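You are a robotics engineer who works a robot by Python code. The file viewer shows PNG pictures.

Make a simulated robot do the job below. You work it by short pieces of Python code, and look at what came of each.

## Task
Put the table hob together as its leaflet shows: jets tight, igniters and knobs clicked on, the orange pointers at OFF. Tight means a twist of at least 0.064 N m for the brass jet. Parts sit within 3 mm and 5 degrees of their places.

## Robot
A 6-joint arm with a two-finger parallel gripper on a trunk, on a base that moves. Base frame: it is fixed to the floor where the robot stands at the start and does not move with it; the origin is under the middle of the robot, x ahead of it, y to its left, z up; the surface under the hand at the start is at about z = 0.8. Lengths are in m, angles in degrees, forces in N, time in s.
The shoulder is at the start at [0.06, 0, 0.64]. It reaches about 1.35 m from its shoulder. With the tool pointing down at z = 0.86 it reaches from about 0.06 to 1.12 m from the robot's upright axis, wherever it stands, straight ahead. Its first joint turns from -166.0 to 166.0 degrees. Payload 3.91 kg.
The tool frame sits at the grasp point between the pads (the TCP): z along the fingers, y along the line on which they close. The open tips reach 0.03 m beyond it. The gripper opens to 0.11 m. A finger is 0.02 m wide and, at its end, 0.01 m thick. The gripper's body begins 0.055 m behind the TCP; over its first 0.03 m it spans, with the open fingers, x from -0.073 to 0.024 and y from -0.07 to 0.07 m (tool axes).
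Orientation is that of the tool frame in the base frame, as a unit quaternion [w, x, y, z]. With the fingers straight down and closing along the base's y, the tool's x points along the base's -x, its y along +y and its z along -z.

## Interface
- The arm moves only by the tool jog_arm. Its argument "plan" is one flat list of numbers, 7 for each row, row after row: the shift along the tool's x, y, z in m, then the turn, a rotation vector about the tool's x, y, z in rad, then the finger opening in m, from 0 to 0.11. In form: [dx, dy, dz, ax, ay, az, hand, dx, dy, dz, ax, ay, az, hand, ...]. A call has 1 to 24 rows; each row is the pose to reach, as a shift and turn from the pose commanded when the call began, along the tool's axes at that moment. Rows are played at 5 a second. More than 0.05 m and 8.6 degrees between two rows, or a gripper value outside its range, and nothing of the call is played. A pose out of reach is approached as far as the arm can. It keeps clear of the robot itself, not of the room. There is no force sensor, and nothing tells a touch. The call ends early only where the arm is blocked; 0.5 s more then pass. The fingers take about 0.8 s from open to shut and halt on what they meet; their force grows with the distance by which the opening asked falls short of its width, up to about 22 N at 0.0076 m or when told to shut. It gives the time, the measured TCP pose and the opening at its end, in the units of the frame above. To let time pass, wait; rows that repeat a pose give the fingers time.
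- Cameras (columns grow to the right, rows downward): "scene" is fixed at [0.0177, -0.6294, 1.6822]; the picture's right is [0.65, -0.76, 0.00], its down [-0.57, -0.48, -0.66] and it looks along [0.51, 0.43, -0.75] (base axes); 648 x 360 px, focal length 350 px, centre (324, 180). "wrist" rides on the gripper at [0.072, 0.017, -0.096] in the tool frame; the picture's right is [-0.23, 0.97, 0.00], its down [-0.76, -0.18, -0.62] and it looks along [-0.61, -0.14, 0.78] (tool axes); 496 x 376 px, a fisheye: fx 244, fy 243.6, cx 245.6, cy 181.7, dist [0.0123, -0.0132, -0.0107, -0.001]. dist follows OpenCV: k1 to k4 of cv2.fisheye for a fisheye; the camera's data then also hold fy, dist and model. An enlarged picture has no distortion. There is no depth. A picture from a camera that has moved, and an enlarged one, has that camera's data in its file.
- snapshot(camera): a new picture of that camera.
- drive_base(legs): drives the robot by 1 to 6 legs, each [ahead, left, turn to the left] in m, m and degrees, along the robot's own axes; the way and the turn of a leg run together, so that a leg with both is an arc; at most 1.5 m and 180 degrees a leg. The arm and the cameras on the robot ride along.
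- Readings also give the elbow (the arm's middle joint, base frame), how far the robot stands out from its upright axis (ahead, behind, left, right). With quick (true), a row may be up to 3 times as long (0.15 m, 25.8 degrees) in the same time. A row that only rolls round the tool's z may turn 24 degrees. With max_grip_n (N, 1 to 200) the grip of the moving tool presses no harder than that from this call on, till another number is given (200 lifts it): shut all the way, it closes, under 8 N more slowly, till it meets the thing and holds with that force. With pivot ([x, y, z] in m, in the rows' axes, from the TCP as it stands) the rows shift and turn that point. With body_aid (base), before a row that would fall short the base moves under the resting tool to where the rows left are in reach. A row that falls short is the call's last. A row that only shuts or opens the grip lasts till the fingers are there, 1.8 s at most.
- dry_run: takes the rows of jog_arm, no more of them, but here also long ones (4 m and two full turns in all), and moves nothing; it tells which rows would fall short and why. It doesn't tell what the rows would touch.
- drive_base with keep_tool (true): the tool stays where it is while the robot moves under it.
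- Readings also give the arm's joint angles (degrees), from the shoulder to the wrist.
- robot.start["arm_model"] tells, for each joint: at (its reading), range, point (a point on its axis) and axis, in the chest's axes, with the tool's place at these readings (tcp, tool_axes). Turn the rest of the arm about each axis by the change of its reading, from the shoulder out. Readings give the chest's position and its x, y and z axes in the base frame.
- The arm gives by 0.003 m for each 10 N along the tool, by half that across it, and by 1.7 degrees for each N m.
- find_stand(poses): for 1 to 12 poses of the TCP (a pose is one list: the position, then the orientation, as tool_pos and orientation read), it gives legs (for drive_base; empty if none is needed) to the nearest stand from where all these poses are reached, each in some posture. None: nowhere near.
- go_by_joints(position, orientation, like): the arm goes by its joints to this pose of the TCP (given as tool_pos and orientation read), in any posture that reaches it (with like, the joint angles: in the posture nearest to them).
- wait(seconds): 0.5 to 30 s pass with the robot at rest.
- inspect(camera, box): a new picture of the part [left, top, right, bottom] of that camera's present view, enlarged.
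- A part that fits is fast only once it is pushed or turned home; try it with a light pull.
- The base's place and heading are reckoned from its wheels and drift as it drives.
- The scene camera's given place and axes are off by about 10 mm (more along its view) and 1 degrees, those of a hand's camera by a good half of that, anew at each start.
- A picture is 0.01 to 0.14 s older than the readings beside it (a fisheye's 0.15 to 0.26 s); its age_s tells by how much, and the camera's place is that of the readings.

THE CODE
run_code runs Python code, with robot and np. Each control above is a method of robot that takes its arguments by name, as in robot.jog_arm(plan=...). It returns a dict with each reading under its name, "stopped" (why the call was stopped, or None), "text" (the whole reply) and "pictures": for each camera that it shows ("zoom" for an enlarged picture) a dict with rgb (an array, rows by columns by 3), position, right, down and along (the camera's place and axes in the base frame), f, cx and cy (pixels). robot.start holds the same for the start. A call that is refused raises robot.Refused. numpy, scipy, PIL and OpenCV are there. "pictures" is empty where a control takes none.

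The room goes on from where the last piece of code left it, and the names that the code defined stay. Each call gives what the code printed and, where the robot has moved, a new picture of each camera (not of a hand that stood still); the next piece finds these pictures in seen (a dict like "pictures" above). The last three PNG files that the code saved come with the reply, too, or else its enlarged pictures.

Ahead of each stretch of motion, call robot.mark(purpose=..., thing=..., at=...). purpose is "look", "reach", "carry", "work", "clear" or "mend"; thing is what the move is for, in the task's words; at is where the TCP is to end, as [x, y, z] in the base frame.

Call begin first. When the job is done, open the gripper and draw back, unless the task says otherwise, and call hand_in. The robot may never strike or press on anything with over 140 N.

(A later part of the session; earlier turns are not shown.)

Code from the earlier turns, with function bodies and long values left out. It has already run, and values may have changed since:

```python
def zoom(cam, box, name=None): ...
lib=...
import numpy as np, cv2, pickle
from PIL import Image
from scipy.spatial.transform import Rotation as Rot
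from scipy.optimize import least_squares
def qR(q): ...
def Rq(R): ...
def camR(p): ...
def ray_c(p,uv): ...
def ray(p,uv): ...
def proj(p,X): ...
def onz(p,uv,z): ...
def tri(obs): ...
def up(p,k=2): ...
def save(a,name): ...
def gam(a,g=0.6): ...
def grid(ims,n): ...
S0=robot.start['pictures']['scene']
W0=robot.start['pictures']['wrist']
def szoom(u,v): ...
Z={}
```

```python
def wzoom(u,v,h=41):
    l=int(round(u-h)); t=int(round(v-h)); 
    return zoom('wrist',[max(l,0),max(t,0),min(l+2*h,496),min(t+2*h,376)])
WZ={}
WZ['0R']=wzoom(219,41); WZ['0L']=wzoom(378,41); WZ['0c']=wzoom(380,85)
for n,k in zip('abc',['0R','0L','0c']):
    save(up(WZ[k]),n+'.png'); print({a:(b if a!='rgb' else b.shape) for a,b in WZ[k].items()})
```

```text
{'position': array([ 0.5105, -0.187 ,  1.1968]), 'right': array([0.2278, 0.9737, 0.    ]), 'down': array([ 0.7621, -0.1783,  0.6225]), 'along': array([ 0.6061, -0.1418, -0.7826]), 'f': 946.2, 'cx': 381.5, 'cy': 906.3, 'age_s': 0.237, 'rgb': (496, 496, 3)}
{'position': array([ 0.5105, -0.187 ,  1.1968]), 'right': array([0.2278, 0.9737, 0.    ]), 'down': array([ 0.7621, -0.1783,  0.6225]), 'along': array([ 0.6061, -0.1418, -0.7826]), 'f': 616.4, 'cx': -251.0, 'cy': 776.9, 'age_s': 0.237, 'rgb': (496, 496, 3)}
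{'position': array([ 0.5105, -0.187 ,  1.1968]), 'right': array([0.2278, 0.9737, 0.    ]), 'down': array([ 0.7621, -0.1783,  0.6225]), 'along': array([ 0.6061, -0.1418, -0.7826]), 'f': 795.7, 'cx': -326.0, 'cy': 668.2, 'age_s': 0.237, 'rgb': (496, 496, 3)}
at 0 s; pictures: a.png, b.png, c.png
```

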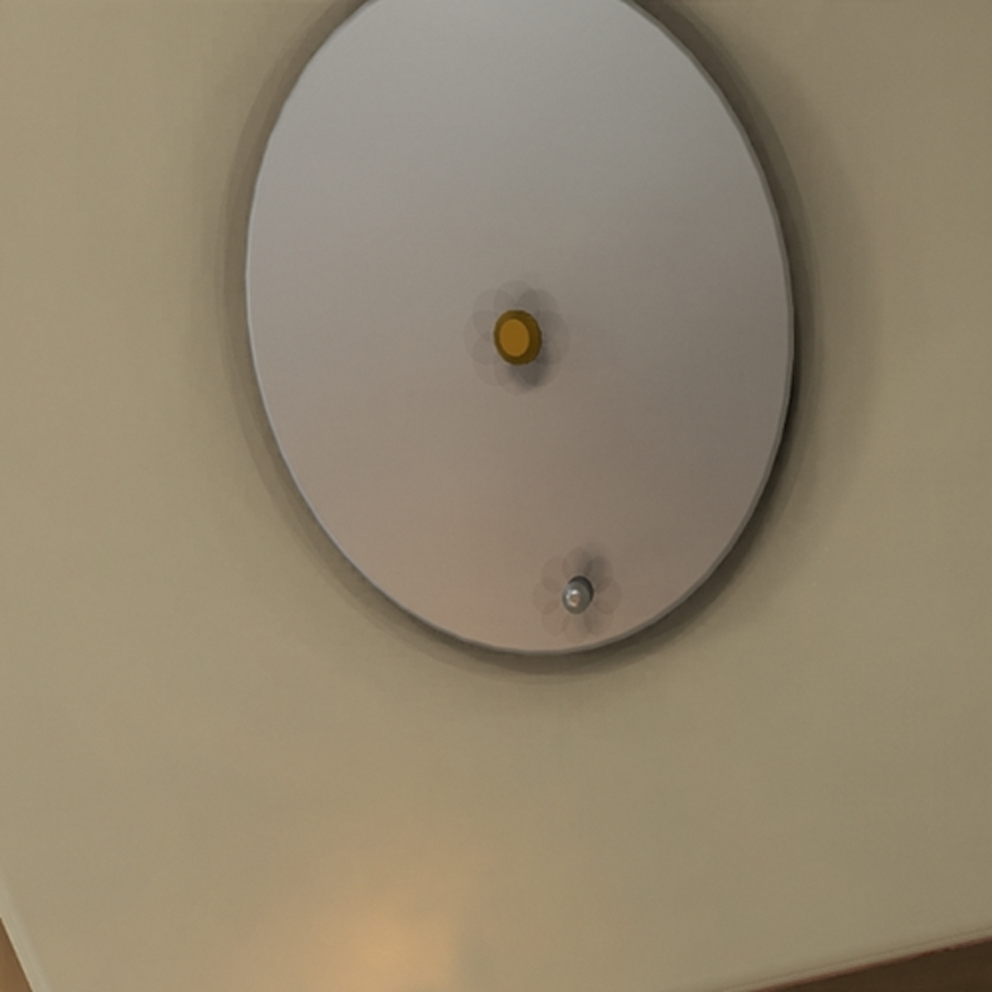

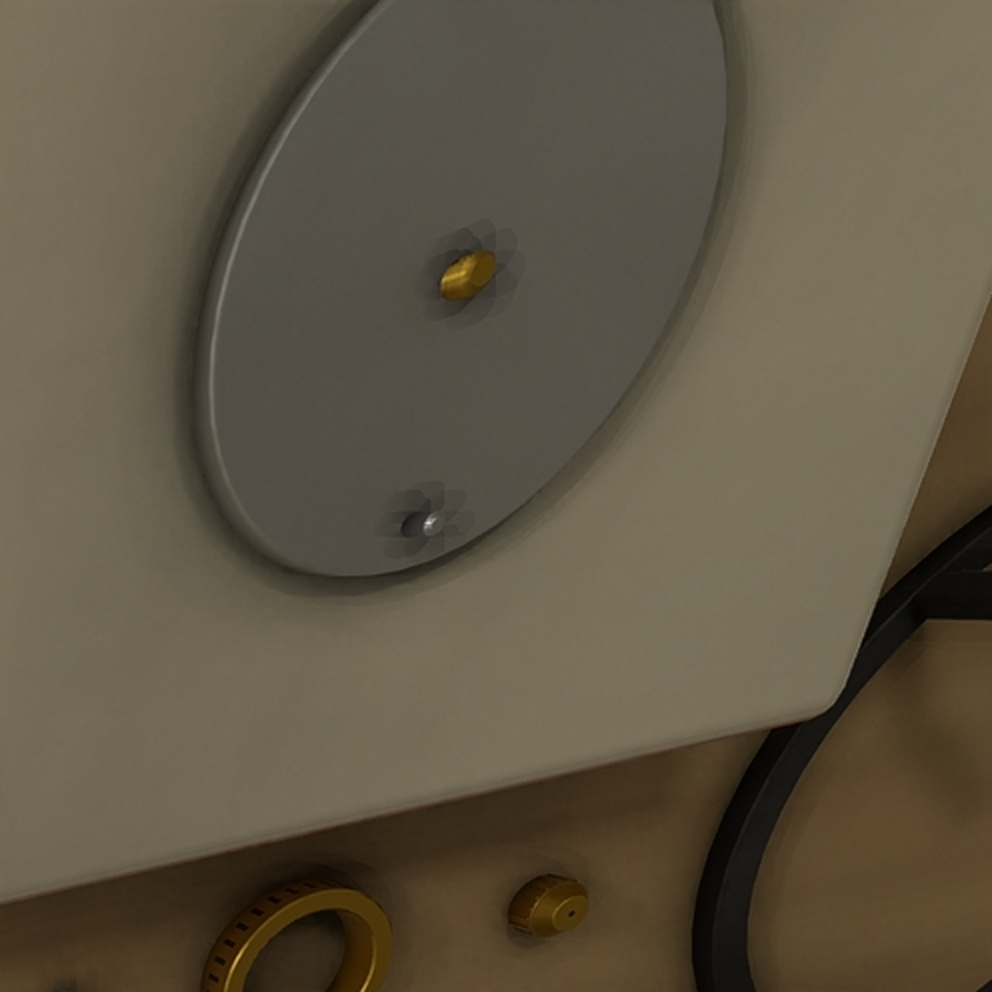

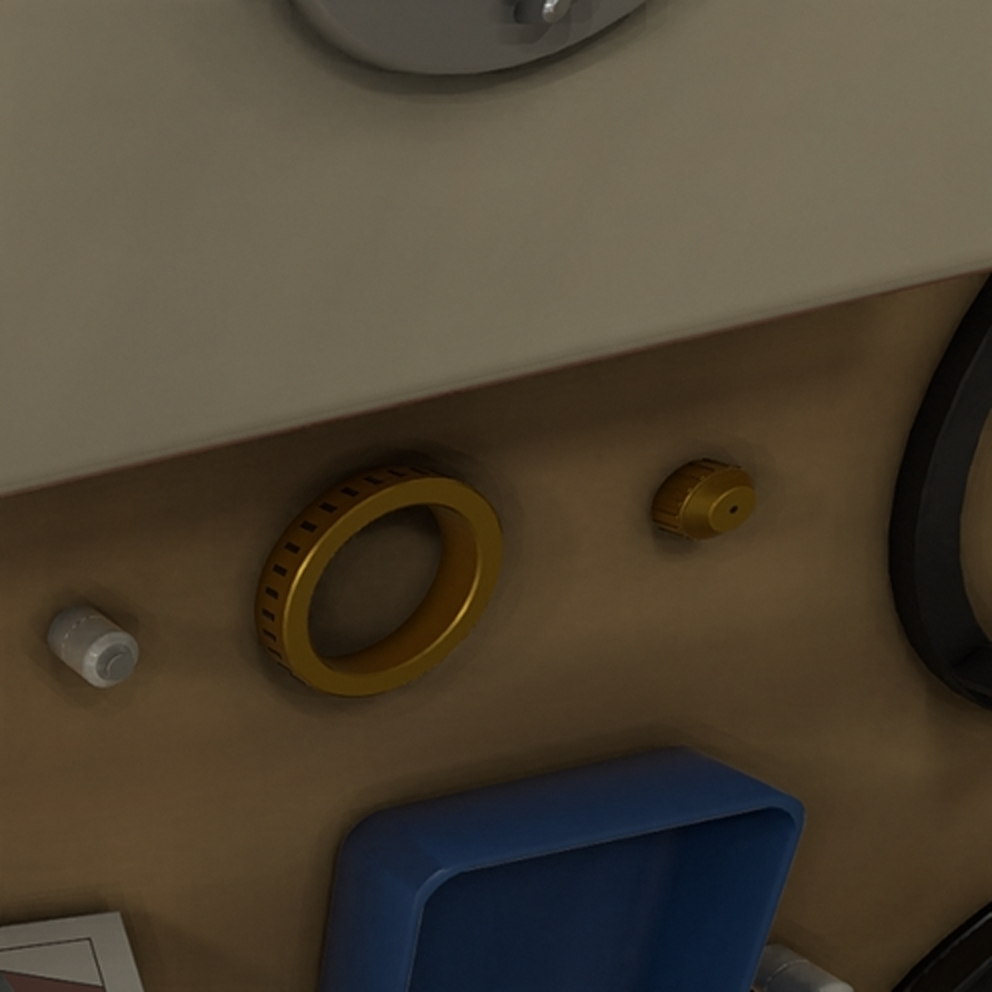

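```python
h=lambda u,v:(u/2,v/2)
for n,o in dict(studR=[(Z['R'],h(656,323)),(WZ['0R'],h(514,337))],pinR=[(Z['R'],h(738,251)),(WZ['0R'],h(574,597))],
 studL=[(Z['L'],h(645,327)),(WZ['0L'],h(483,268))],pinL=[(Z['L'],h(744,256)),(WZ['0L'],h(433,523))],
 jet1=[(Z['L'],h(797,68)),(WZ['0c'],h(733,510))],ign1=[(Z['L'],h(1122,238)),(WZ['0c'],h(121,662))],
 corner=[(Z['L'],h(632,28)),(WZ['0L'],h(832,708))]).items():
    print(n,*tri(o))
def ortho(p,z,c,half,res=0.0005):
    # picture up = +x, left = +y
    hx,hy=(half,half) if np.isscalar(half) else half
    xs=c[0]+hx-(np.arange(int(2*hx/res))+.5)*res; ys=c[1]+hy-(np.arange(int(2*hy/res))+.5)*res
    X,Y=np.meshgrid(xs,ys,indexing='ij')
    uv=proj(p,np.c_[X.ravel(),Y.ravel(),np.full(X.size,z)])-0.5
    return cv2.remap(p['rgb'],uv[:,0].reshape(X.shape).astype(np.float32),uv[:,1].reshape(X.shape).astype(np.float32),cv2.INTER_CUBIC)
big=zoom('scene',[150,80,490,320])
o=ortho(big,0.8,(0.62,-0.05),(0.35,0.65),0.001)
for x in np.arange(0.3,0.95,0.1):
    r=int((0.97-x)/0.001); cv2.line(o,(0,r),(1300,r),(0,255,0),1); cv2.putText(o,'%.1f'%x,(2,r-2),0,0.5,(0,255,0))
for y in np.arange(-0.6,0.6,0.1):
    c=int((0.6-y)/0.001); cv2.line(o,(c,0),(c,700),(0,255,0),1); cv2.putText(o,'%.1f'%y,(c+2,12),0,0.5,(0,255,0))
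save(gam(o,0.8),'a.png')
```

```text
studR [ 0.5012 -0.2167  0.8653] [0.0064652437287203044, 0.006465243728720227]
pinR [ 0.5318 -0.2174  0.8659] [0.006591810081062014, 0.006591810081062265]
studL [0.5076 0.0166 0.8502] [0.004203270479172039, 0.004203270479171916]
pinL [0.5474 0.0187 0.8457] [0.004430347288465611, 0.004430347288465472]
jet1 [0.6711 0.1322 0.7613] [0.0041114819898325754, 0.004111481989832523]
ign1 [ 0.6531 -0.0301  0.8065] [0.00670774528450811, 0.006707745284508283]
corner [0.616  0.1454 0.8106] [0.0016758329762275126, 0.0016758329762274322]
at 0 s; pictures: a.png
```

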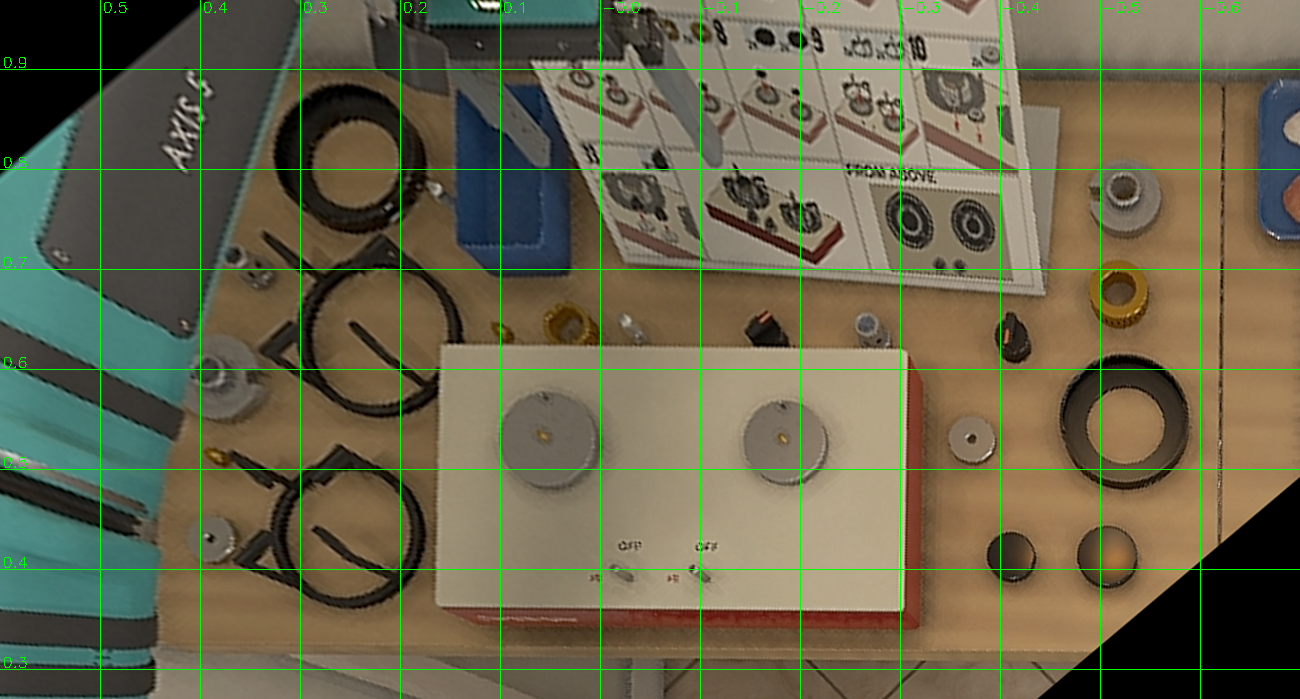

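```python
Z['g0']=szoom(345,122); Z['g1']=zoom('scene',[270,20,414,160])
save(gam(up(Z['g0']),0.7),'a.png'); save(gam(up(Z['g1']),0.7),'b.png')
WZ['0f1']=wzoom(140,185); WZ['0f2']=wzoom(335,150)
save(gam(grid([up(WZ['0f1'],1.3),up(WZ['0f2'],1.3)],2),0.7),'c.png')
T0=np.array(robot.start['tool_pos']); R0=qR(robot.start['orientation'])
for sy in (-1,1):
    print(proj(Z['g0'],T0+R0@np.array([0,sy*0.055,0.03]))*2)
```

```text
[[763.6115 616.8565]]
[[373.9109 402.3949]]
at 0 s; pictures: a.png, b.png, c.png
```

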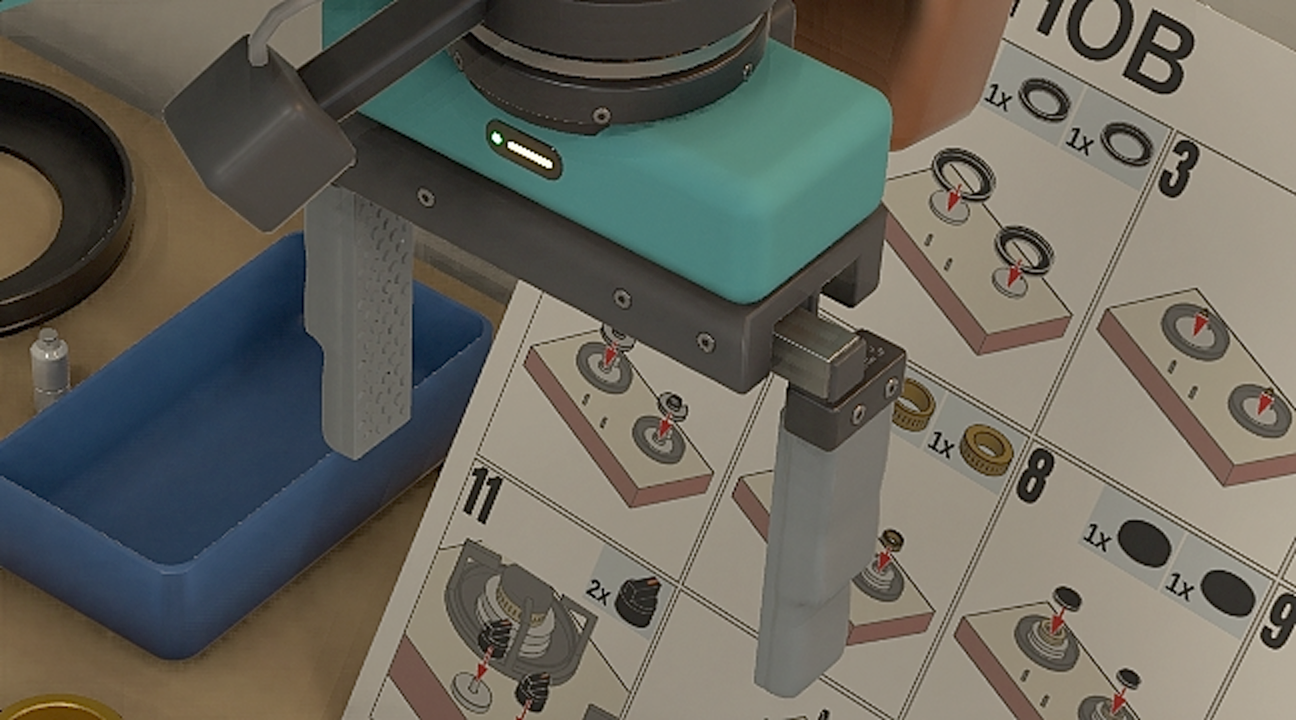

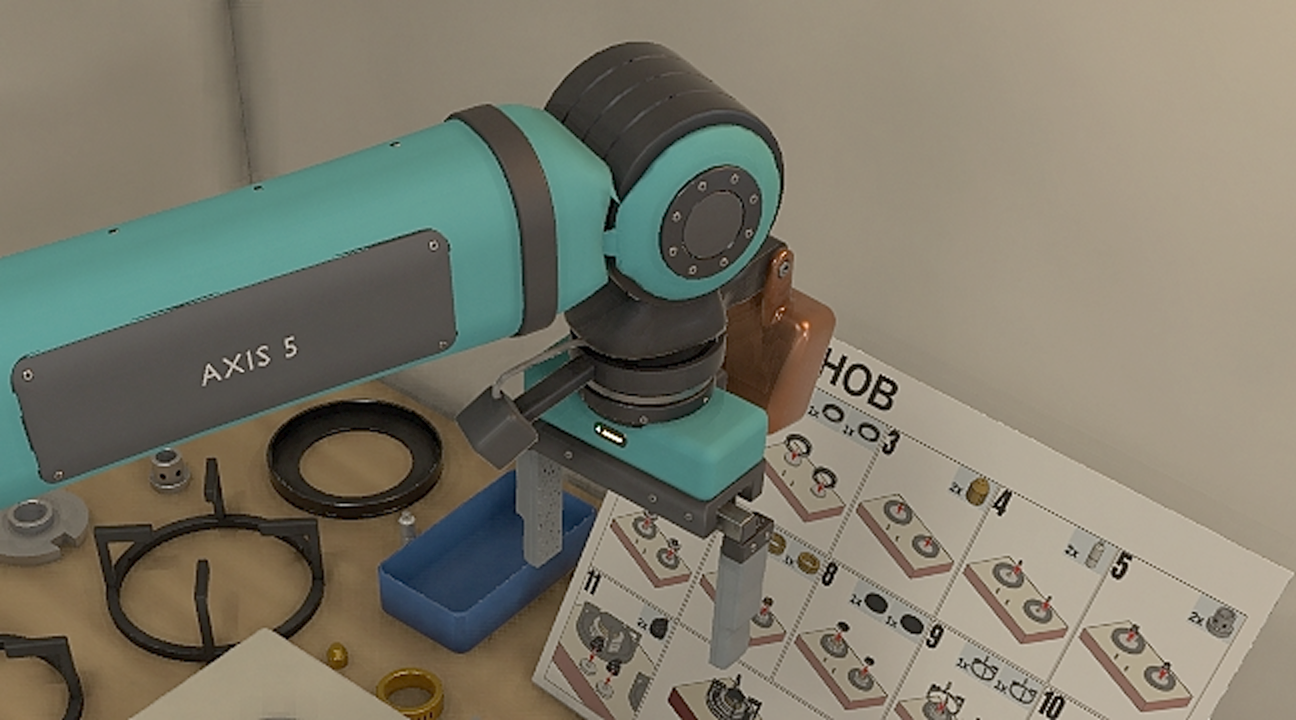

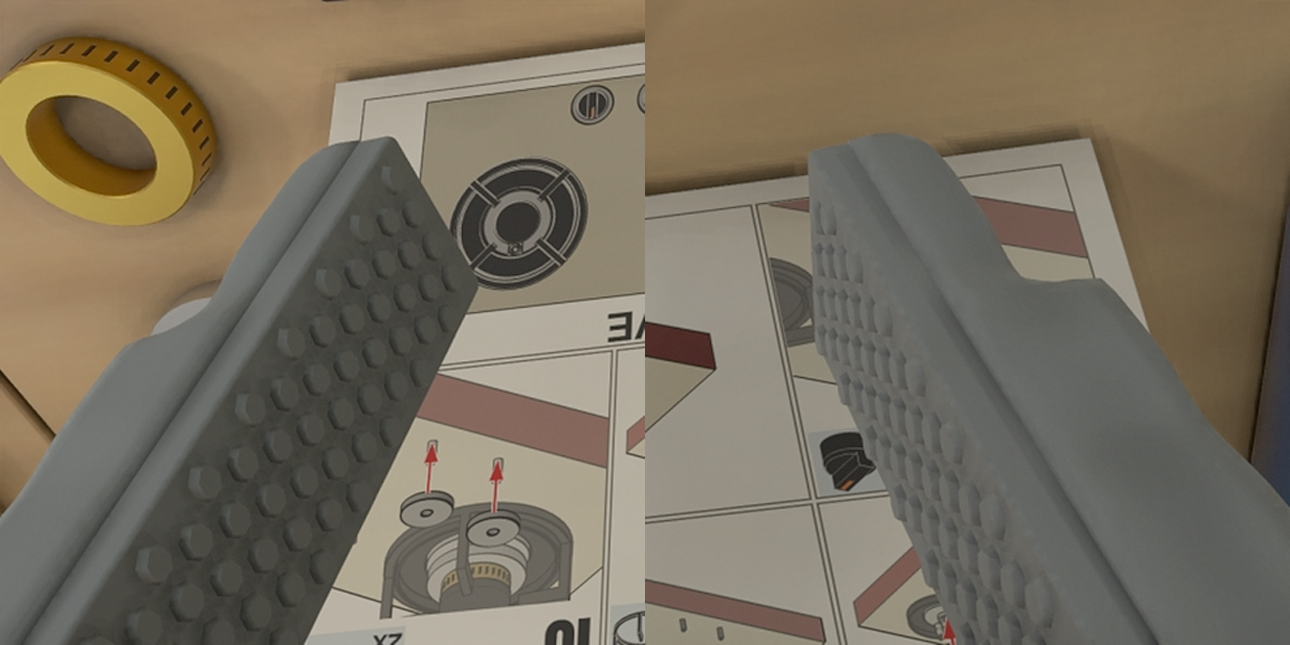

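```python
WZ['0a']=wzoom(140,95); WZ['0b']=wzoom(240,105); WZ['0d']=wzoom(82,103); WZ['0e']=wzoom(80,41); WZ['0g']=wzoom(445,145); WZ['0h']=wzoom(454,85); WZ['0i']=wzoom(270,185); WZ['0j']=wzoom(195,185)
save(gam(up(WZ['0a']),0.8),'a.png'); save(gam(up(WZ['0b']),0.8),'b.png'); save(gam(up(WZ['0g']),0.6),'c.png')
```

```text
at 0 s; pictures: a.png, b.png, c.png
```

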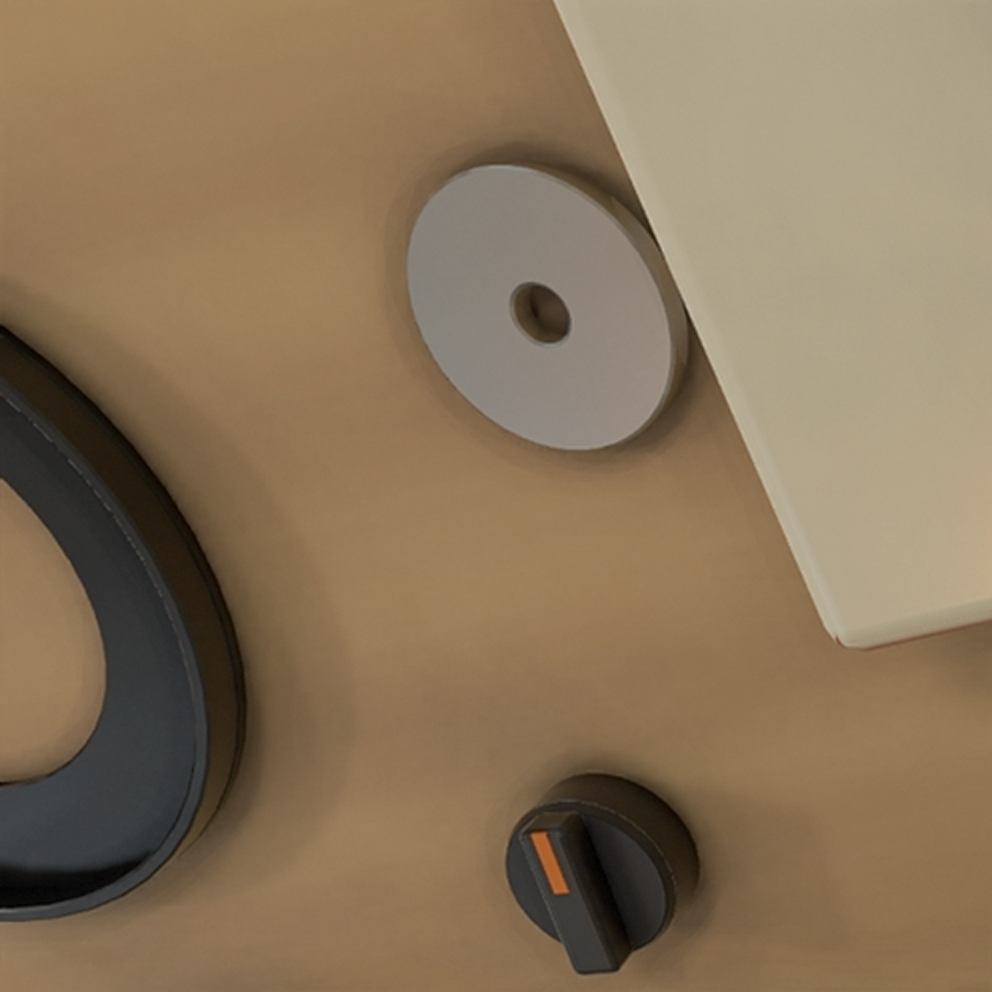

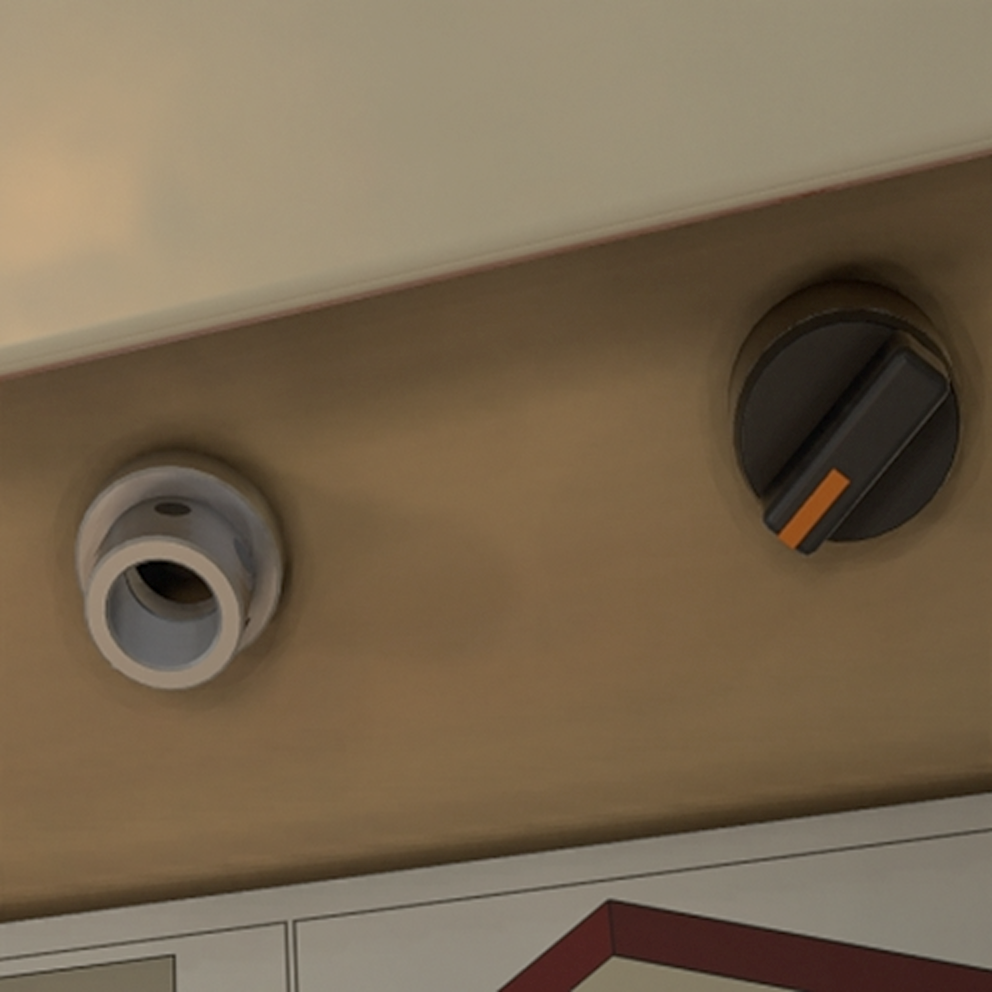

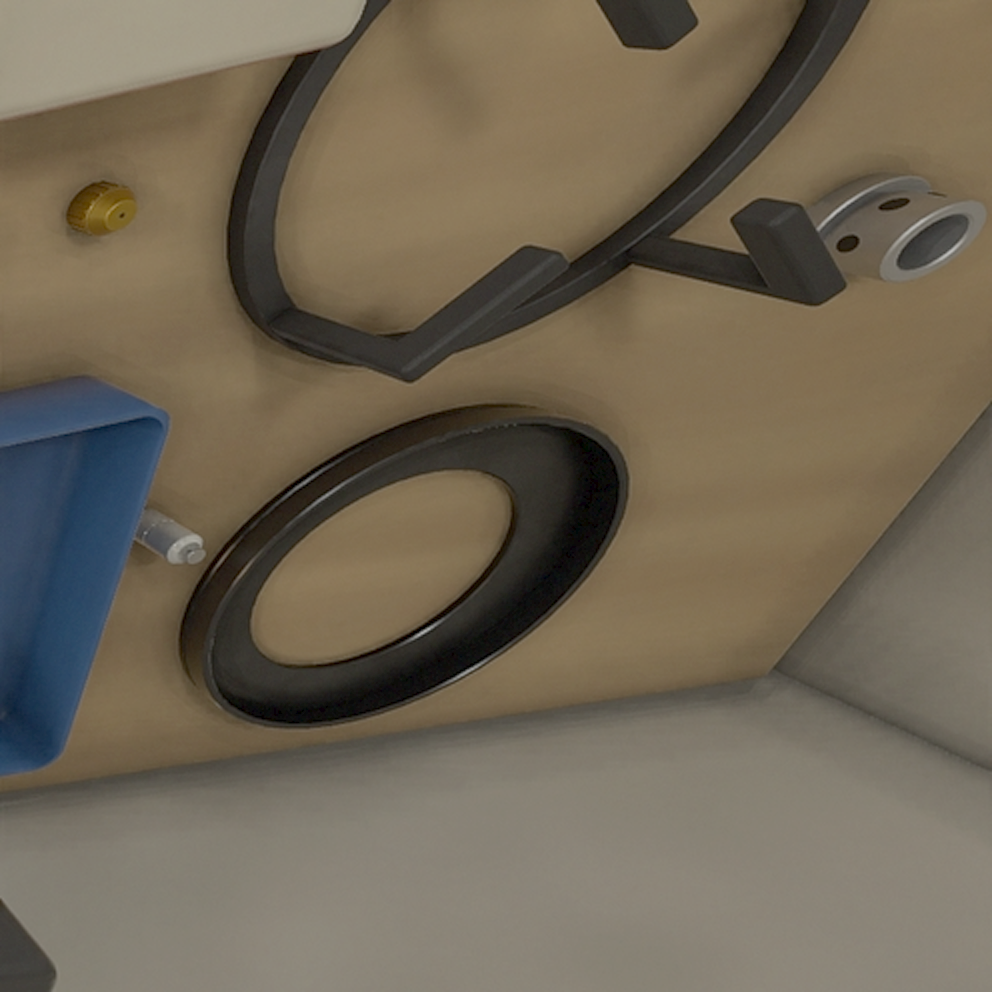

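```python
lib2 = r'''
def isw(p): return np.linalg.norm(np.array(p['position'])-np.array([0.0177,-0.6294,1.6822]))>1e-3
def cor(p,cal=None):
    cal=CAL if cal is None else cal
    if p.get('corrected'): return p
    c=cal[6:12] if isw(p) else cal[0:6]
    R=camR(p); q=dict(p)
    q['position']=np.array(p['position'])+R@c[3:]
    R2=R@Rot.from_rotvec(c[:3]).as_matrix()
    q['right'],q['down'],q['along']=R2.T; q['corrected']=True
    return q
def BA(verbose=True):
    global CAL,PT,COV
    names=[n for n in OBS if len(OBS[n])>=2]
    x0=[CAL]
    for n in names:
        x0.append(tri([(cor(p),uv) for p,uv,s in OBS[n]])[0])
    x0=np.concatenate(x0)
    sig=np.r_[[np.radians(1)]*3,0.01,0.01,0.015,[np.radians(0.6)]*3,0.005,0.005,0.007]
    def res(x,lab=None):
        r=[x[:12]/sig]; cache={}
        def C(p):
            if id(p) not in cache: cache[id(p)]=cor(p,x[:12])
            return cache[id(p)]
        for i,n in enumerate(names):
            X=x[12+3*i:15+3*i]
            for p,uv,s in OBS[n]:
                q=C(p); d=np.linalg.norm(X-q['position'])
                e=(proj(q,X)[0]-uv); sg=np.hypot(s,0.0003/d*p['f'] if isw(p) else 0)
                r.append(e/sg)
                if lab is not None: lab.append((n,'w' if isw(p) else 's',np.round(e,1),np.round(e/p['f']*d*1000,2)))
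        for n,p,uv,X,s in FIX:
            q=C(p); d=np.linalg.norm(X-q['position']); e=proj(q,X)[0]-uv
            r.append(e/(s/d*p['f']))
            if lab is not None: lab.append((n,'w' if isw(p) else 's',np.round(e,1),np.round(e/p['f']*d*1000,2)))
        for a,b,s in SAMEZ:
            if a in names and b in names: r.append([(x[14+3*names.index(a)]-x[14+3*names.index(b)])/s])
        return np.concatenate(r)
    so=least_squares(res,x0,x_scale=1e-3,loss='soft_l1',f_scale=2)
    CAL=so.x[:12]; PT={n:so.x[12+3*i:15+3*i] for i,n in enumerate(names)}
    COV=np.linalg.inv(so.jac.T@so.jac); sd=np.sqrt(np.diag(COV))
    print('cost',so.cost,'n',len(so.fun))
    print('scene rot',np.degrees(CAL[:3]),'t',CAL[3:6]*1000); print('wrist rot',np.degrees(CAL[6:9]),'+-',np.degrees(sd[6:9]),'t',CAL[9:]*1000,'+-',sd[9:12]*1000)
    for i,n in enumerate(names): print(n,PT[n],np.round(sd[12+3*i:15+3*i]*1000,1))
    if verbose:
        lab=[]; res(so.x,lab)
        for l in lab:
            if verbose==2 or np.abs(l[3]).max()>0.7: print(*l)
def ob(n,p,u,v,k=2,s=0.7): OBS.setdefault(n,[]).append((p,np.array([u/k,v/k]),s))
'''
open('lib2.py','w').write(lib2); exec(lib2)
CAL=np.zeros(12); OBS={}; FIX=[]; SAMEZ=[('studR','studL',0.0003),('pinR','pinL',0.0003),('ign1','ign2',0.0003),('tubeR','tubeL',0.0003),('knobA','knobB',0.0003),('lfR','lfL',0.0005),('jet1','jet2',0.0003),('discR','discL',0.0003)]
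for n,p,u,v in [('studR',Z['R'],656,323),('studR',WZ['0R'],514,337),('pinR',Z['R'],738,251),('pinR',WZ['0R'],574,597),
 ('studL',Z['L'],645,327),('studL',WZ['0L'],483,268),('pinL',Z['L'],744,256),('pinL',WZ['0L'],433,523),
 ('jet1',Z['L'],797,68),('jet1',WZ['0c'],733,510),('ign1',Z['L'],1122,238),('ign1',WZ['0c'],121,662),
 ('discR',WZ['0a'],540,312),('discR',Z['E'],283,35),('knobA',WZ['0a'],550,863),('knobA',Z['D'],330,329),('knobB',WZ['0b'],813,509),('knobB',Z['R'],891,44),
 ('tubeR',WZ['0b'],163,612),('tubeR',Z['R'],1170,238),('ign2',WZ['0g'],196,553),('ign2',Z['B'],972,382),('tubeL',WZ['0g'],933,241),('tubeL',Z['B'],413,248),
 ('lfR',Z['D'],543,304),('lfL',Z['G'],822,362)]: ob(n,p,u,v)
ob('lfR',WZ['0f1'],335,82,1.3); ob('lfL',WZ['0f2'],1090-645,138,1.3)
tp=lambda x,y,z:T0+R0@np.array([x,y,z])
FIX=[('f-n',WZ['0f1'],np.array([390,137])/1.3,tp(.01,-.055,.03),0.001),('f-f',WZ['0f1'],np.array([479,288])/1.3,tp(-.01,-.055,.03),0.001),
('f+n',WZ['0f2'],np.array([810-645,152])/1.3,tp(.01,.055,.03),0.001),('f+f',WZ['0f2'],np.array([818-645,350])/1.3,tp(-.01,.055,.03),0.002),
('sf+n',Z['g0'],np.array([356,459])/2,tp(.01,.055,.03),0.001),('sf+f',Z['g0'],np.array([411,420])/2,tp(-.01,.055,.03),0.001),('sf-n',Z['g0'],np.array([755,682])/2,tp(.01,-.055,.03),0.001)]
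BA(2)
```

```text
cost 7.168839509641045 n 88
scene rot [ 0.3964  0.1976 -0.1748] t [-4.8947 -4.0779 17.0105]
wrist rot [ 0.2528  0.1395 -0.2441] +- [0.4226 0.2393 0.2686] t [10.3939 -4.4975 -6.1717] +- [0.8358 1.233  1.107 ]
studR [ 0.4998 -0.2082  0.8784] [1.6 0.8 2.7]
pinR [ 0.5299 -0.2087  0.8777] [1.6 0.7 2.7]
studL [0.5019 0.0089 0.8785] [1.9 2.3 2.7]
pinL [0.5382 0.0087 0.8777] [1.9 2.3 2.7]
jet1 [0.6434 0.1005 0.8175] [3.  3.5 3.9]
ign1 [ 0.6406 -0.033   0.834 ] [2.4 2.  3.5]
discR [ 0.5367 -0.3622  0.8107] [2.3 1.7 3.4]
knobA [ 0.6237 -0.4018  0.8304] [2.4 2.1 3.2]
knobB [ 0.6425 -0.1698  0.8304] [2.2 0.9 3.2]
tubeR [ 0.6372 -0.266   0.8286] [2.2 1.  3.3]
ign2 [0.7681 0.1501 0.834 ] [4.1 3.9 3.5]
tubeL [0.7044 0.3439 0.8286] [4.1 5.6 3.3]
lfR [ 0.6804 -0.4329  0.8083] [2.8 2.6 3.6]
lfL [ 0.714  -0.0191  0.8083] [2.9 2.1 3.6]
studR s [ 0.2 -0.2] [ 0.08 -0.11]
studR w [-0.1 -0.3] [-0.02 -0.09]
pinR s [0.1 0.1] [0.05 0.07]
pinR w [ 0.2 -0. ] [ 0.08 -0.01]
studL s [-0.1  0.3] [-0.06  0.15]
studL w [0.1 0.2] [0.07 0.12]
pinL s [ 0.1 -0.2] [ 0.06 -0.13]
pinL w [-0.1 -0.2] [-0.05 -0.12]
jet1 s [0.3 0.2] [0.16 0.11]
jet1 w [ 0.3 -0. ] [ 0.16 -0.01]
ign1 s [-0.3 -0. ] [-0.19 -0.03]
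ign1 w [-0.3  0.2] [-0.15  0.12]
discR w [-0.1  0.4] [-0.06  0.15]
discR s [-0.3  0.1] [-0.12  0.05]
knobA w [ 0.1 -0.4] [ 0.07 -0.18]
knobA s [ 0.2 -0.1] [ 0.12 -0.05]
knobB w [ 0.2 -1. ] [ 0.07 -0.31]
knobB s [ 0.6 -0.4] [ 0.33 -0.19]
tubeR w [-0.1  0. ] [-0.05  0.02]
tubeR s [-0.1 -0.1] [-0.04 -0.04]
ign2 w [0.2 0.2] [0.2  0.17]
ign2 s [0.1 0.2] [0.04 0.14]
tubeL w [-0.1  0. ] [-0.18  0.02]
tubeL s [-0.2 -0.1] [-0.15 -0.05]
lfR s [-0.3  0.3] [-0.14  0.15]
lfR w [-0.   0.6] [-0.01  0.25]
lfL s [-0.1 -0.1] [-0.04 -0.06]
lfL w [-0.1 -0. ] [-0.05 -0.01]
f-n w [ 0.6 -0.9] [ 0.09 -0.13]
f-f w [1.9 2.4] [0.29 0.35]
f+n w [-4.1  1.1] [-0.5   0.14]
f+f w [-4.  -0.9] [-0.52 -0.12]
sf+n s [-1.2  0.9] [-0.52  0.39]
sf+f s [ 0.5 -1.7] [ 0.24 -0.76]
sf-n s [-1.7  0.6] [-0.7   0.23]
at 0 s; pictures: none, as the robot has not moved
```

```python
lib3 = r'''
from scipy.ndimage import map_coordinates, gaussian_filter
def cpts(c,n=90,a0=0,a1=360,R=None):
    a=np.radians(np.linspace(a0,a1,n,endpoint=False))
    loc=np.c_[c[3]*np.cos(a),c[3]*np.sin(a),0*a]
    if R is not None: loc=loc@R.T
    return loc+np.array(c[:3])
def circ3(p,pts,z,k=2):
    X=onz(cor(p),np.array(pts,float)/k,z)
    A=np.c_[2*X[:,0],2*X[:,1],np.ones(len(X))]; s=np.linalg.lstsq(A,X[:,0]**2+X[:,1]**2,rcond=None)[0]
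    return np.array([s[0],s[1],z,np.sqrt(s[2]+s[0]**2+s[1]**2)])
def edges(p,c,w=3,arcs=((0,360),),sign=0,sm=0.7,thr=2.0,R=None):
    q=cor(p); im=gaussian_filter(p['rgb'].astype(float),(sm,sm,0)); out=[]
    for a0,a1 in arcs:
        n=max(4,int((a1-a0)/3))
        uv=proj(q,cpts(c,n,a0,a1,R)); t=proj(q,cpts(c,n,a0+0.2,a1+0.2,R))-uv
        o=proj(q,cpts([c[0],c[1],c[2],c[3]*1.02],n,a0,a1,R))-uv
        nn=np.c_[t[:,1],-t[:,0]]; nn/=np.linalg.norm(nn,axis=1)[:,None]; nn*=np.sign((nn*o).sum(1))[:,None]
        s=np.arange(-w,w+.01,0.1)
        for u,m in zip(uv,nn):
            if not(w+1<u[0]<im.shape[1]-w-1 and w+1<u[1]<im.shape[0]-w-1): continue
            def S(d):
                P=u+np.outer(s+d,m)-0.5
                return np.stack([map_coordinates(im[...,ch],[P[:,1],P[:,0]],order=1) for ch in range(3)],1)
            g=S(.6)-S(-.6); mag=np.linalg.norm(g,axis=1)
            if sign: mag=mag*(np.sign(g.sum(1))==sign)
            i=np.argmax(mag)
            if mag[i]<thr or i in(0,len(s)-1): continue
            lo=max(i-8,0); hi=min(i+9,len(s)); ww=np.maximum(mag[lo:hi]-0.6*mag[i],0)
            out.append(u+m*(ww@s[lo:hi])/ww.sum())
    return np.array(out).reshape(-1,2)
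def cres(q,uv,c,R=None):
    d=ray(q,uv); o=np.array(q['position'])-np.array(c[:3])
    if R is not None: d=d@R; o=o@R
    t=-o[2]/d[:,2]; X=o+d*t[:,None]; rr=np.hypot(X[:,0],X[:,1]); rad=X[:,:2]/rr[:,None]
    g=np.sqrt(1+((rad*d[:,:2]).sum(1)/d[:,2])**2)
    return (rr-c[3])/g
def fitc(views,c,free='xyr',ws=(4,2,1.5),quiet=False,R=None,ret=False):
    c=np.array(c,float); idx=['xyzr'.index(f) for f in free]
    views=[v if isinstance(v,tuple) else (v,{}) for v in views]
    for w in ws:
        E=[(cor(p),edges(p,c,w,R=R,**kw)) for p,kw in views]
        E=[e for e in E if len(e[1])]
        def f(x):
            cc=c.copy(); cc[idx]=x
            return np.concatenate([cres(q,uv,cc,R)/np.linalg.norm(q['position']-cc[:3])*q['f'] for q,uv in E])
        so=least_squares(f,c[idx],loss='cauchy',f_scale=0.4,x_scale=1e-3); c[idx]=so.x
    if not quiet: print(np.round(c,5),'n',len(so.fun),'med px %.2f'%np.median(np.abs(so.fun)),'inl %.2f'%np.mean(np.abs(so.fun)<0.7))
    return (c,E) if ret else c
def draw(p,circs=(),pts=(),k=2,g=0.7,lines=(),crop=None):
    q=cor(p); im=gam(up(p,k),g).copy(); cols=[(0,255,0),(255,0,255),(0,255,255),(255,255,0),(255,80,80),(120,120,255)]
    for i,c in enumerate(circs):
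        R=None
        if isinstance(c,tuple): c,R=c
        for u in proj(q,cpts(c,60,R=R))*k:
            if np.all(np.abs(u)<5000): cv2.circle(im,(int(round((u[0]-.5)*8)),int(round((u[1]-.5)*8))),8,cols[i%6],-1,cv2.LINE_AA,3)
    for i,X in enumerate(pts):
        u=proj(q,X)[0]*k-.5
        if np.all(np.abs(u)<5000): cv2.drawMarker(im,(int(round(u[0])),int(round(u[1]))),cols[i%6],cv2.MARKER_CROSS,12,1)
    for i,L in enumerate(lines):
        u=proj(q,np.array(L))*k-.5
        cv2.polylines(im,[np.round(u*8).astype(np.int32)],False,cols[i%6],1,cv2.LINE_AA,3)
    if crop is not None:
        X,hh=crop; u=(proj(q,X)[0]*k).astype(int); l=int(np.clip(u[0]-hh,0,max(im.shape[1]-2*hh,0))); t=int(np.clip(u[1]-hh,0,max(im.shape[0]-2*hh,0)))
        im=im[t:t+2*hh,l:l+2*hh]
    return im
'''
open('lib3.py','w').write(lib3); exec(lib3)
zt=0.803
c=circ3(Z['E'],[(830,221),(693,350),(900,521),(1033,400)],zt+0.001); 
hR=fitc([Z['E'],WZ['0d']],c,'xyzr')
c=circ3(Z['E'],[(830,102),(1157,390),(594,290),(920,603)],zt+0.015); print(c)
oR=fitc([(Z['E'],dict(arcs=((-70,80),),sign=1)),(WZ['0d'],dict(arcs=((-150,-10),),sign=1))],[hR[0],hR[1],c[2],c[3]],'zr')
c=circ3(Z['B'],[(860,190),(723,270),(850,343),(986,255)],zt+0.001); 
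hL=fitc([Z['B'],WZ['0g']],c,'xyzr')
c=circ3(Z['B'],[(860,115),(647,240),(860,362),(1057,230)],zt+0.015); print(c)
sR=fitc([Z['R'],WZ['0R']],circ3(Z['R'],[(655,226),(504,350),(655,468),(811,350)],0.869),'xyzr')
sL=fitc([Z['L'],WZ['0L']],circ3(Z['L'],[(660,234),(484,355),(640,470),(813,340)],0.869),'xyzr')
save(draw(Z['E'],[hR,oR]),'a.png'); save(draw(WZ['0d'],[hR,oR]),'b.png'); save(draw(Z['B'],[hL,c]),'c.png')
```

```text
[ 0.5534 -0.513   0.8041  0.0377] n 225 med px 0.27 inl 0.89
[ 0.5522 -0.5131  0.818   0.0627]
[ 0.5534 -0.513   0.8169  0.0627] n 96 med px 0.19 inl 1.00
[0.8193 0.2557 0.7998 0.0439] n 221 med px 0.34 inl 0.81
[0.8136 0.2494 0.818  0.0687]
[ 0.5    -0.2082  0.8692  0.0374] n 213 med px 0.14 inl 0.94
[0.5023 0.0093 0.8694 0.0434] n 205 med px 0.14 inl 0.98
at 0 s; pictures: a.png, b.png, c.png
```

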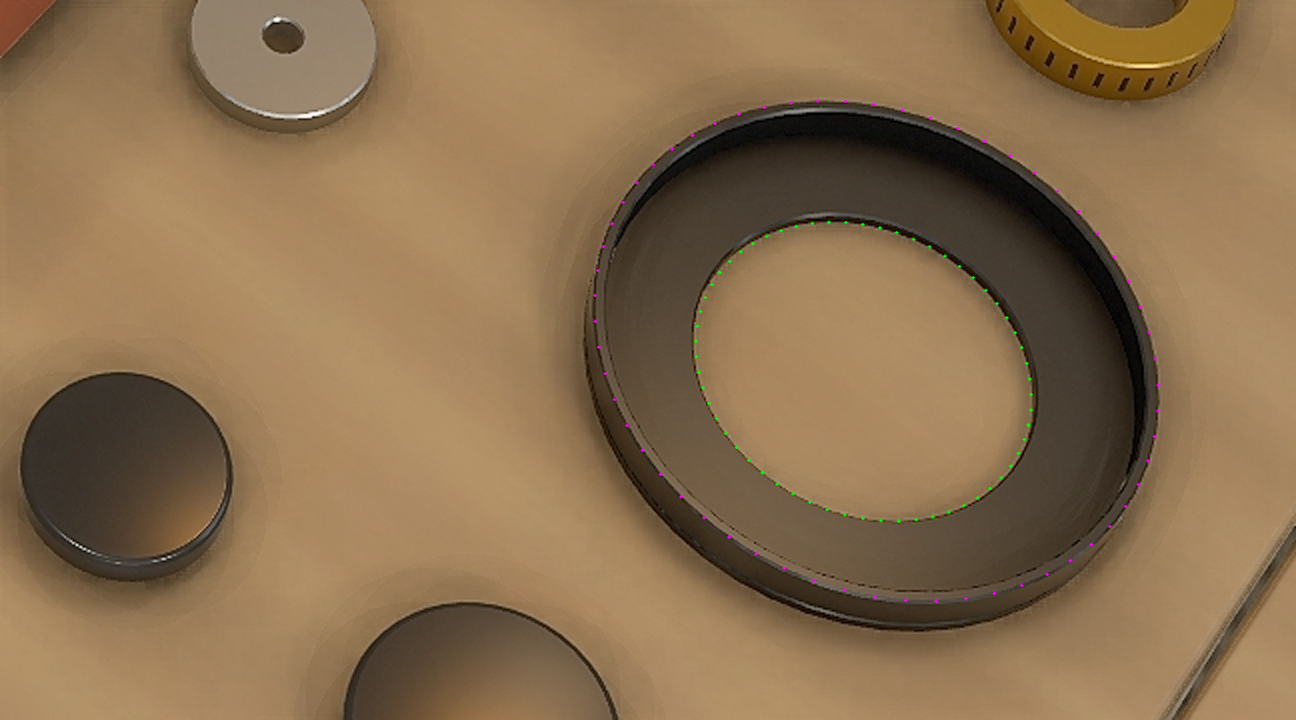

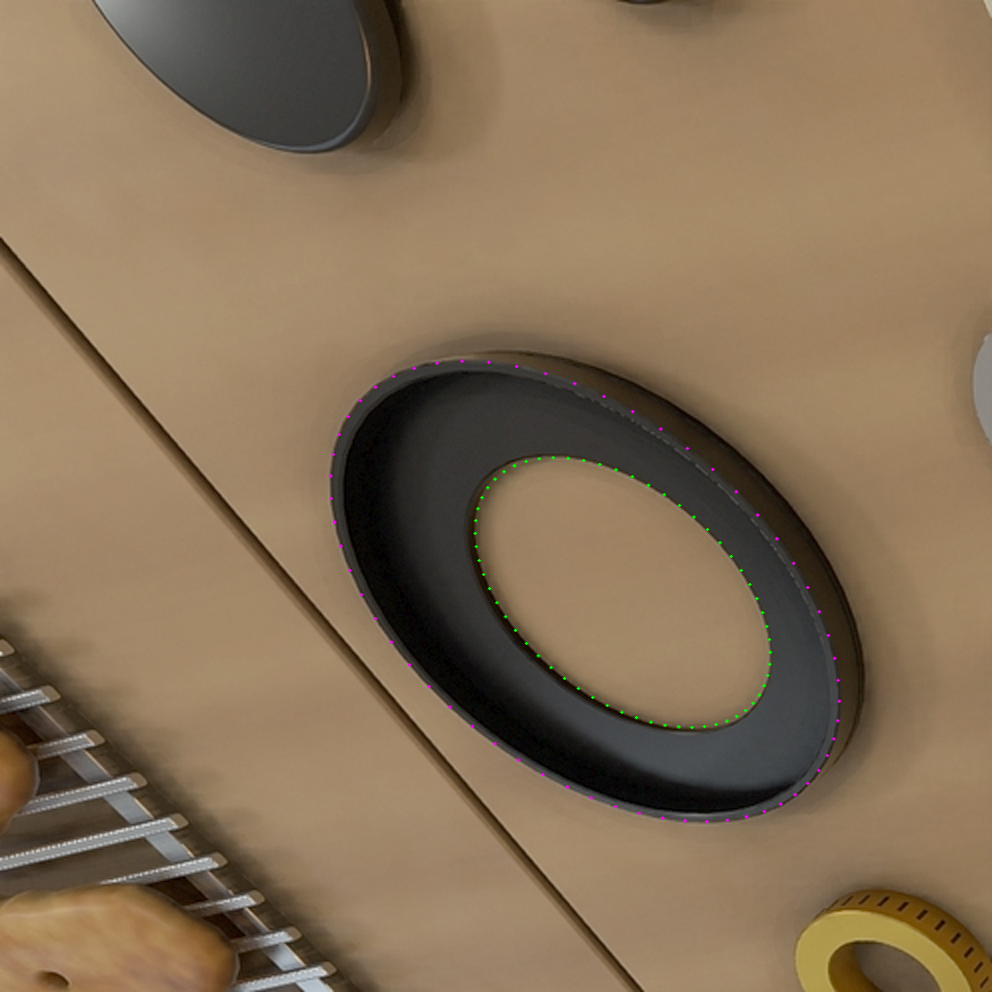

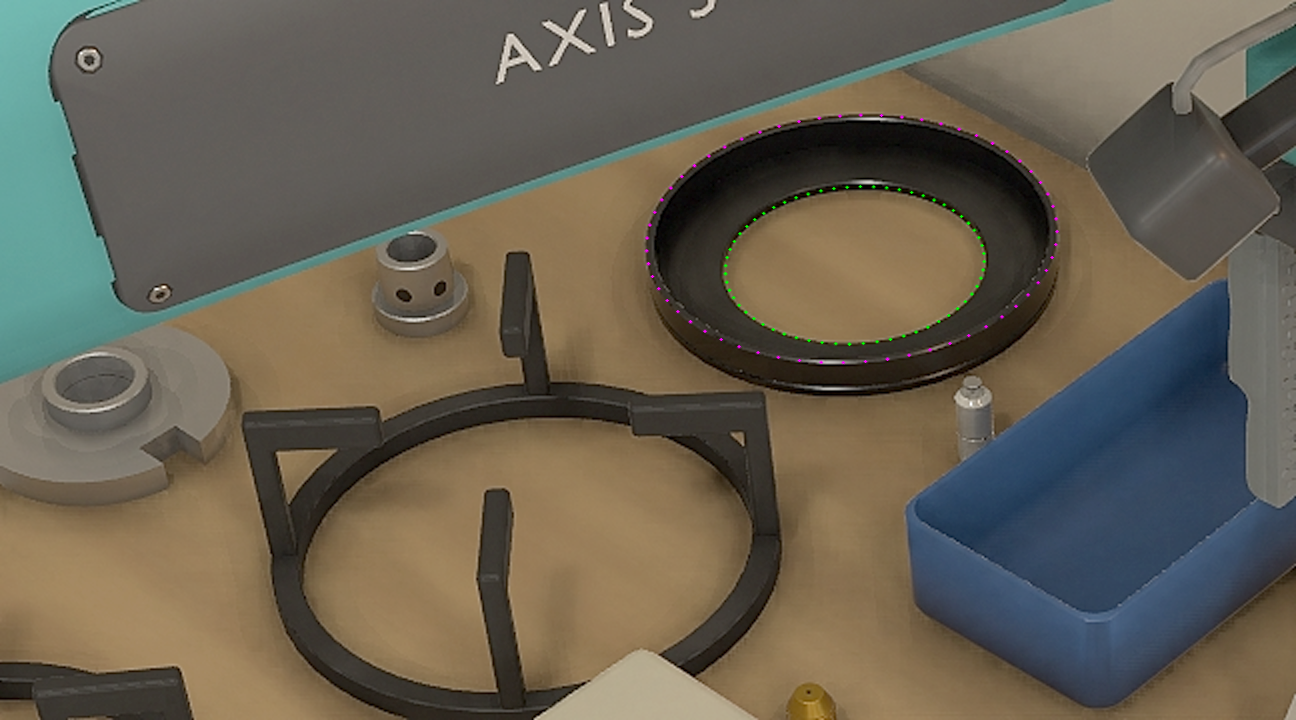

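```python
lib4 = r'''
from scipy.spatial.transform import Slerp
D0=np.diag([-1.,1,-1])
def Ry(yaw): return Rot.from_euler('z',yaw,degrees=True).as_matrix()@D0
def yawof(R): 
    M=R@D0; return np.degrees(np.arctan2(M[1,0]-M[0,1],M[0,0]+M[1,1]))
def tiltof(R): return np.degrees(R[:2,2])
class St: pass
def toolR(r):
    p=r.get('pictures',{}).get('wrist')
    if p is None: return qR(r['orientation'])
    return camR(p)@RCT.T
def report(r):
    ST.r=r; ST.p=np.array(r['tool_pos']); ST.R=qR(r['orientation']); ST.w=r['width']
    if 'wrist' in r.get('pictures',{}): ST.W=r['pictures']['wrist']; ST.R=toolR(r)
    if 'scene' in r.get('pictures',{}): ST.S=r['pictures']['scene']
    e=np.degrees(Rot.from_matrix(ST.R@ST.cR.T).as_rotvec())
    print('t %.1f'%r['time'],'pos',ST.p,'err mm',np.round((ST.p-ST.cp)*1000,1),'yaw %.2f'%yawof(ST.R),'rot err',np.round(e,2),'w',r['width'],'j7',r['joint angles'][6],'stopped',r['stopped'])
    LOG.append((r['time'],ST.cp.copy(),ST.cR.copy(),ST.p.copy(),ST.R.copy(),r['width'],r['joint angles']))
    if r['stopped']: print(r['text'])
def torows(poses):
    rows=[]
    for p,R,hd in poses:
        rows+= list(ST.cR.T@(p-ST.cp))+list(Rot.from_matrix(ST.cR.T@R).as_rotvec())+[float(hd)]
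    return [float(x) for x in rows]
def play(poses,**kw):
    n=len(poses); k=(n+23)//24; per=(n+k-1)//k
    for i in range(0,n,per):
        ch=poses[i:i+per]
        r=robot.jog_arm(plan=torows(ch),**kw)
        ST.cp=np.array(ch[-1][0],float); ST.cR=ch[-1][1].copy(); ST.h=ch[-1][2]
        report(r)
        if r['stopped']: raise RuntimeError('stopped: '+str(r['stopped']))
    return r
def path(wps,v=0.045,w=8.0,blend=0.03,acc=0.016,vend=0.006,v0=0.012):
    # wps: (pos, yaw or R or None, hand or None[, speed]); speeds in m per row
    P=[ST.cp.copy()]; Rs=[ST.cR.copy()]; H=[]; V=[]; hd=ST.h
    for x in wps:
        P.append(np.array(x[0],float))
        o=x[1] if len(x)>1 else None
        Rs.append(Rs[-1] if o is None else (Ry(o) if np.isscalar(o) else o))
        if len(x)>2 and x[2] is not None: hd=x[2]
        H.append(hd); V.append(x[3] if len(x)>3 else v)
    n=len(wps); P=np.array(P); sl=Slerp(np.arange(n+1),Rot.from_matrix(np.array(Rs)))
    L=np.linalg.norm(np.diff(P,axis=0),axis=1)
    u=np.linspace(0,n,400*n+1); X=np.stack([np.interp(u,np.arange(n+1),P[:,i]) for i in range(3)],1)
    for i in range(1,n):
        b=min(blend,0.45*L[i-1],0.45*L[i])
        if b<1e-4: continue
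        ua=i-b/L[i-1]; ub=i+b/L[i]; m=(u>=ua)&(u<=ub)
        t=np.where(u[m]<i,0.5*(u[m]-ua)/(i-ua),0.5+0.5*(u[m]-i)/(ub-i))[:,None]
        A=P[i]+(P[i-1]-P[i])*b/L[i-1]; B=P[i]+(P[i+1]-P[i])*b/L[i]
        X[m]=(1-t)**2*A+2*t*(1-t)*P[i]+t**2*B
    RR=sl(u); da=np.degrees((RR[:-1].inv()*RR[1:]).magnitude()); dl=np.linalg.norm(np.diff(X,axis=0),axis=1)
    seg=np.minimum(u[:-1].astype(int),n-1); ds=np.maximum(np.maximum(dl,da/w*v),1e-9)
    vm=np.minimum(v,np.array(V)[seg]*ds/np.maximum(dl,1e-9)); vm[0]=min(vm[0],v0); vm[-1]=min(vm[-1],vend)
    for i in range(1,len(vm)): vm[i]=min(vm[i],np.sqrt(vm[i-1]**2+2*acc*ds[i]))
    for i in range(len(vm)-2,-1,-1): vm[i]=min(vm[i],np.sqrt(vm[i+1]**2+2*acc*0.7*ds[i]))
    T=np.r_[0,np.cumsum(ds/vm)]; N=max(1,int(np.ceil(T[-1]-1e-6))); out=[]
    for k in range(1,N+1):
        uu=min(np.interp(T[-1]*k/N,T,u),n)
        out.append((np.array([np.interp(uu,u,X[:,i]) for i in range(3)]),sl([uu]).as_matrix()[0],H[min(int(uu-1e-9),n-1)]))
    return out
def go(wps,grip=None,**kw):
    return play(path(wps,**kw),**({} if grip is None else dict(max_grip_n=grip)))
def hand(hd,grip=None,n=1):
    return play([(ST.cp.copy(),ST.cR.copy(),hd)]*n,**({} if grip is None else dict(max_grip_n=grip)))
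def mark(p,t,at): robot.mark(purpose=p,thing=t,at=[round(float(a),4) for a in at])
def wl(X,hh=41):
    u=proj(cor(ST.W),X)[0]; u=np.clip(u,hh,[496-hh,376-hh]); p=wzoom(u[0],u[1],hh); p['T']=(ST.p.copy(),ST.R.copy()); return p
def sl_(X):
    u=proj(cor(S0),X)[0]; return szoom(int(round(u[0])),int(round(u[1])))
'''
open('lib4.py','w').write(lib4); exec(lib4)
ST=St(); LOG=[]
# camera axes in the tool frame (nominal)
RCT=R0.T@camR(W0); print(RCT.T, R0.T@(W0['position']-T0), np.degrees(Rot.from_matrix(R0@D0.T).as_rotvec()))
print(np.degrees(Rot.from_matrix(R0@D0.T).as_rotvec()))
ST.cp=T0.copy(); ST.cR=R0.copy(); ST.h=0.11; ST.W=W0; ST.p=T0; ST.R=R0
tgt=np.array([0.5534,-0.513+0.0614,0.90])
ps=path([(tgt+[0,0.03,0.06],0,0.03),(tgt,0)])
print(len(ps)); print(np.array([p[0] for p in ps]))
print(robot.dry_run(plan=torows(ps))['text'])
```

```text
[[-0.2259  0.9742  0.0019]
 [-0.7624 -0.1755 -0.6228]
 [-0.6064 -0.1422  0.7824]] [ 0.0696  0.016  -0.0966] [ 0.1146  0.     -0.1146]
[ 0.1146  0.     -0.1146]
10
[[ 0.5782 -0.2183  1.0903]
 [ 0.5749 -0.2459  1.0726]
 [ 0.5705 -0.2817  1.0497]
 [ 0.5661 -0.3177  1.0266]
 [ 0.5617 -0.3537  1.0035]
 [ 0.5573 -0.3898  0.9804]
 [ 0.554  -0.421   0.9546]
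 [ 0.5534 -0.4375  0.9283]
 [ 0.5534 -0.4468  0.9096]
 [ 0.5534 -0.4516  0.9   ]]
every row is in reach
at 0 s; pictures: scene, wrist
```

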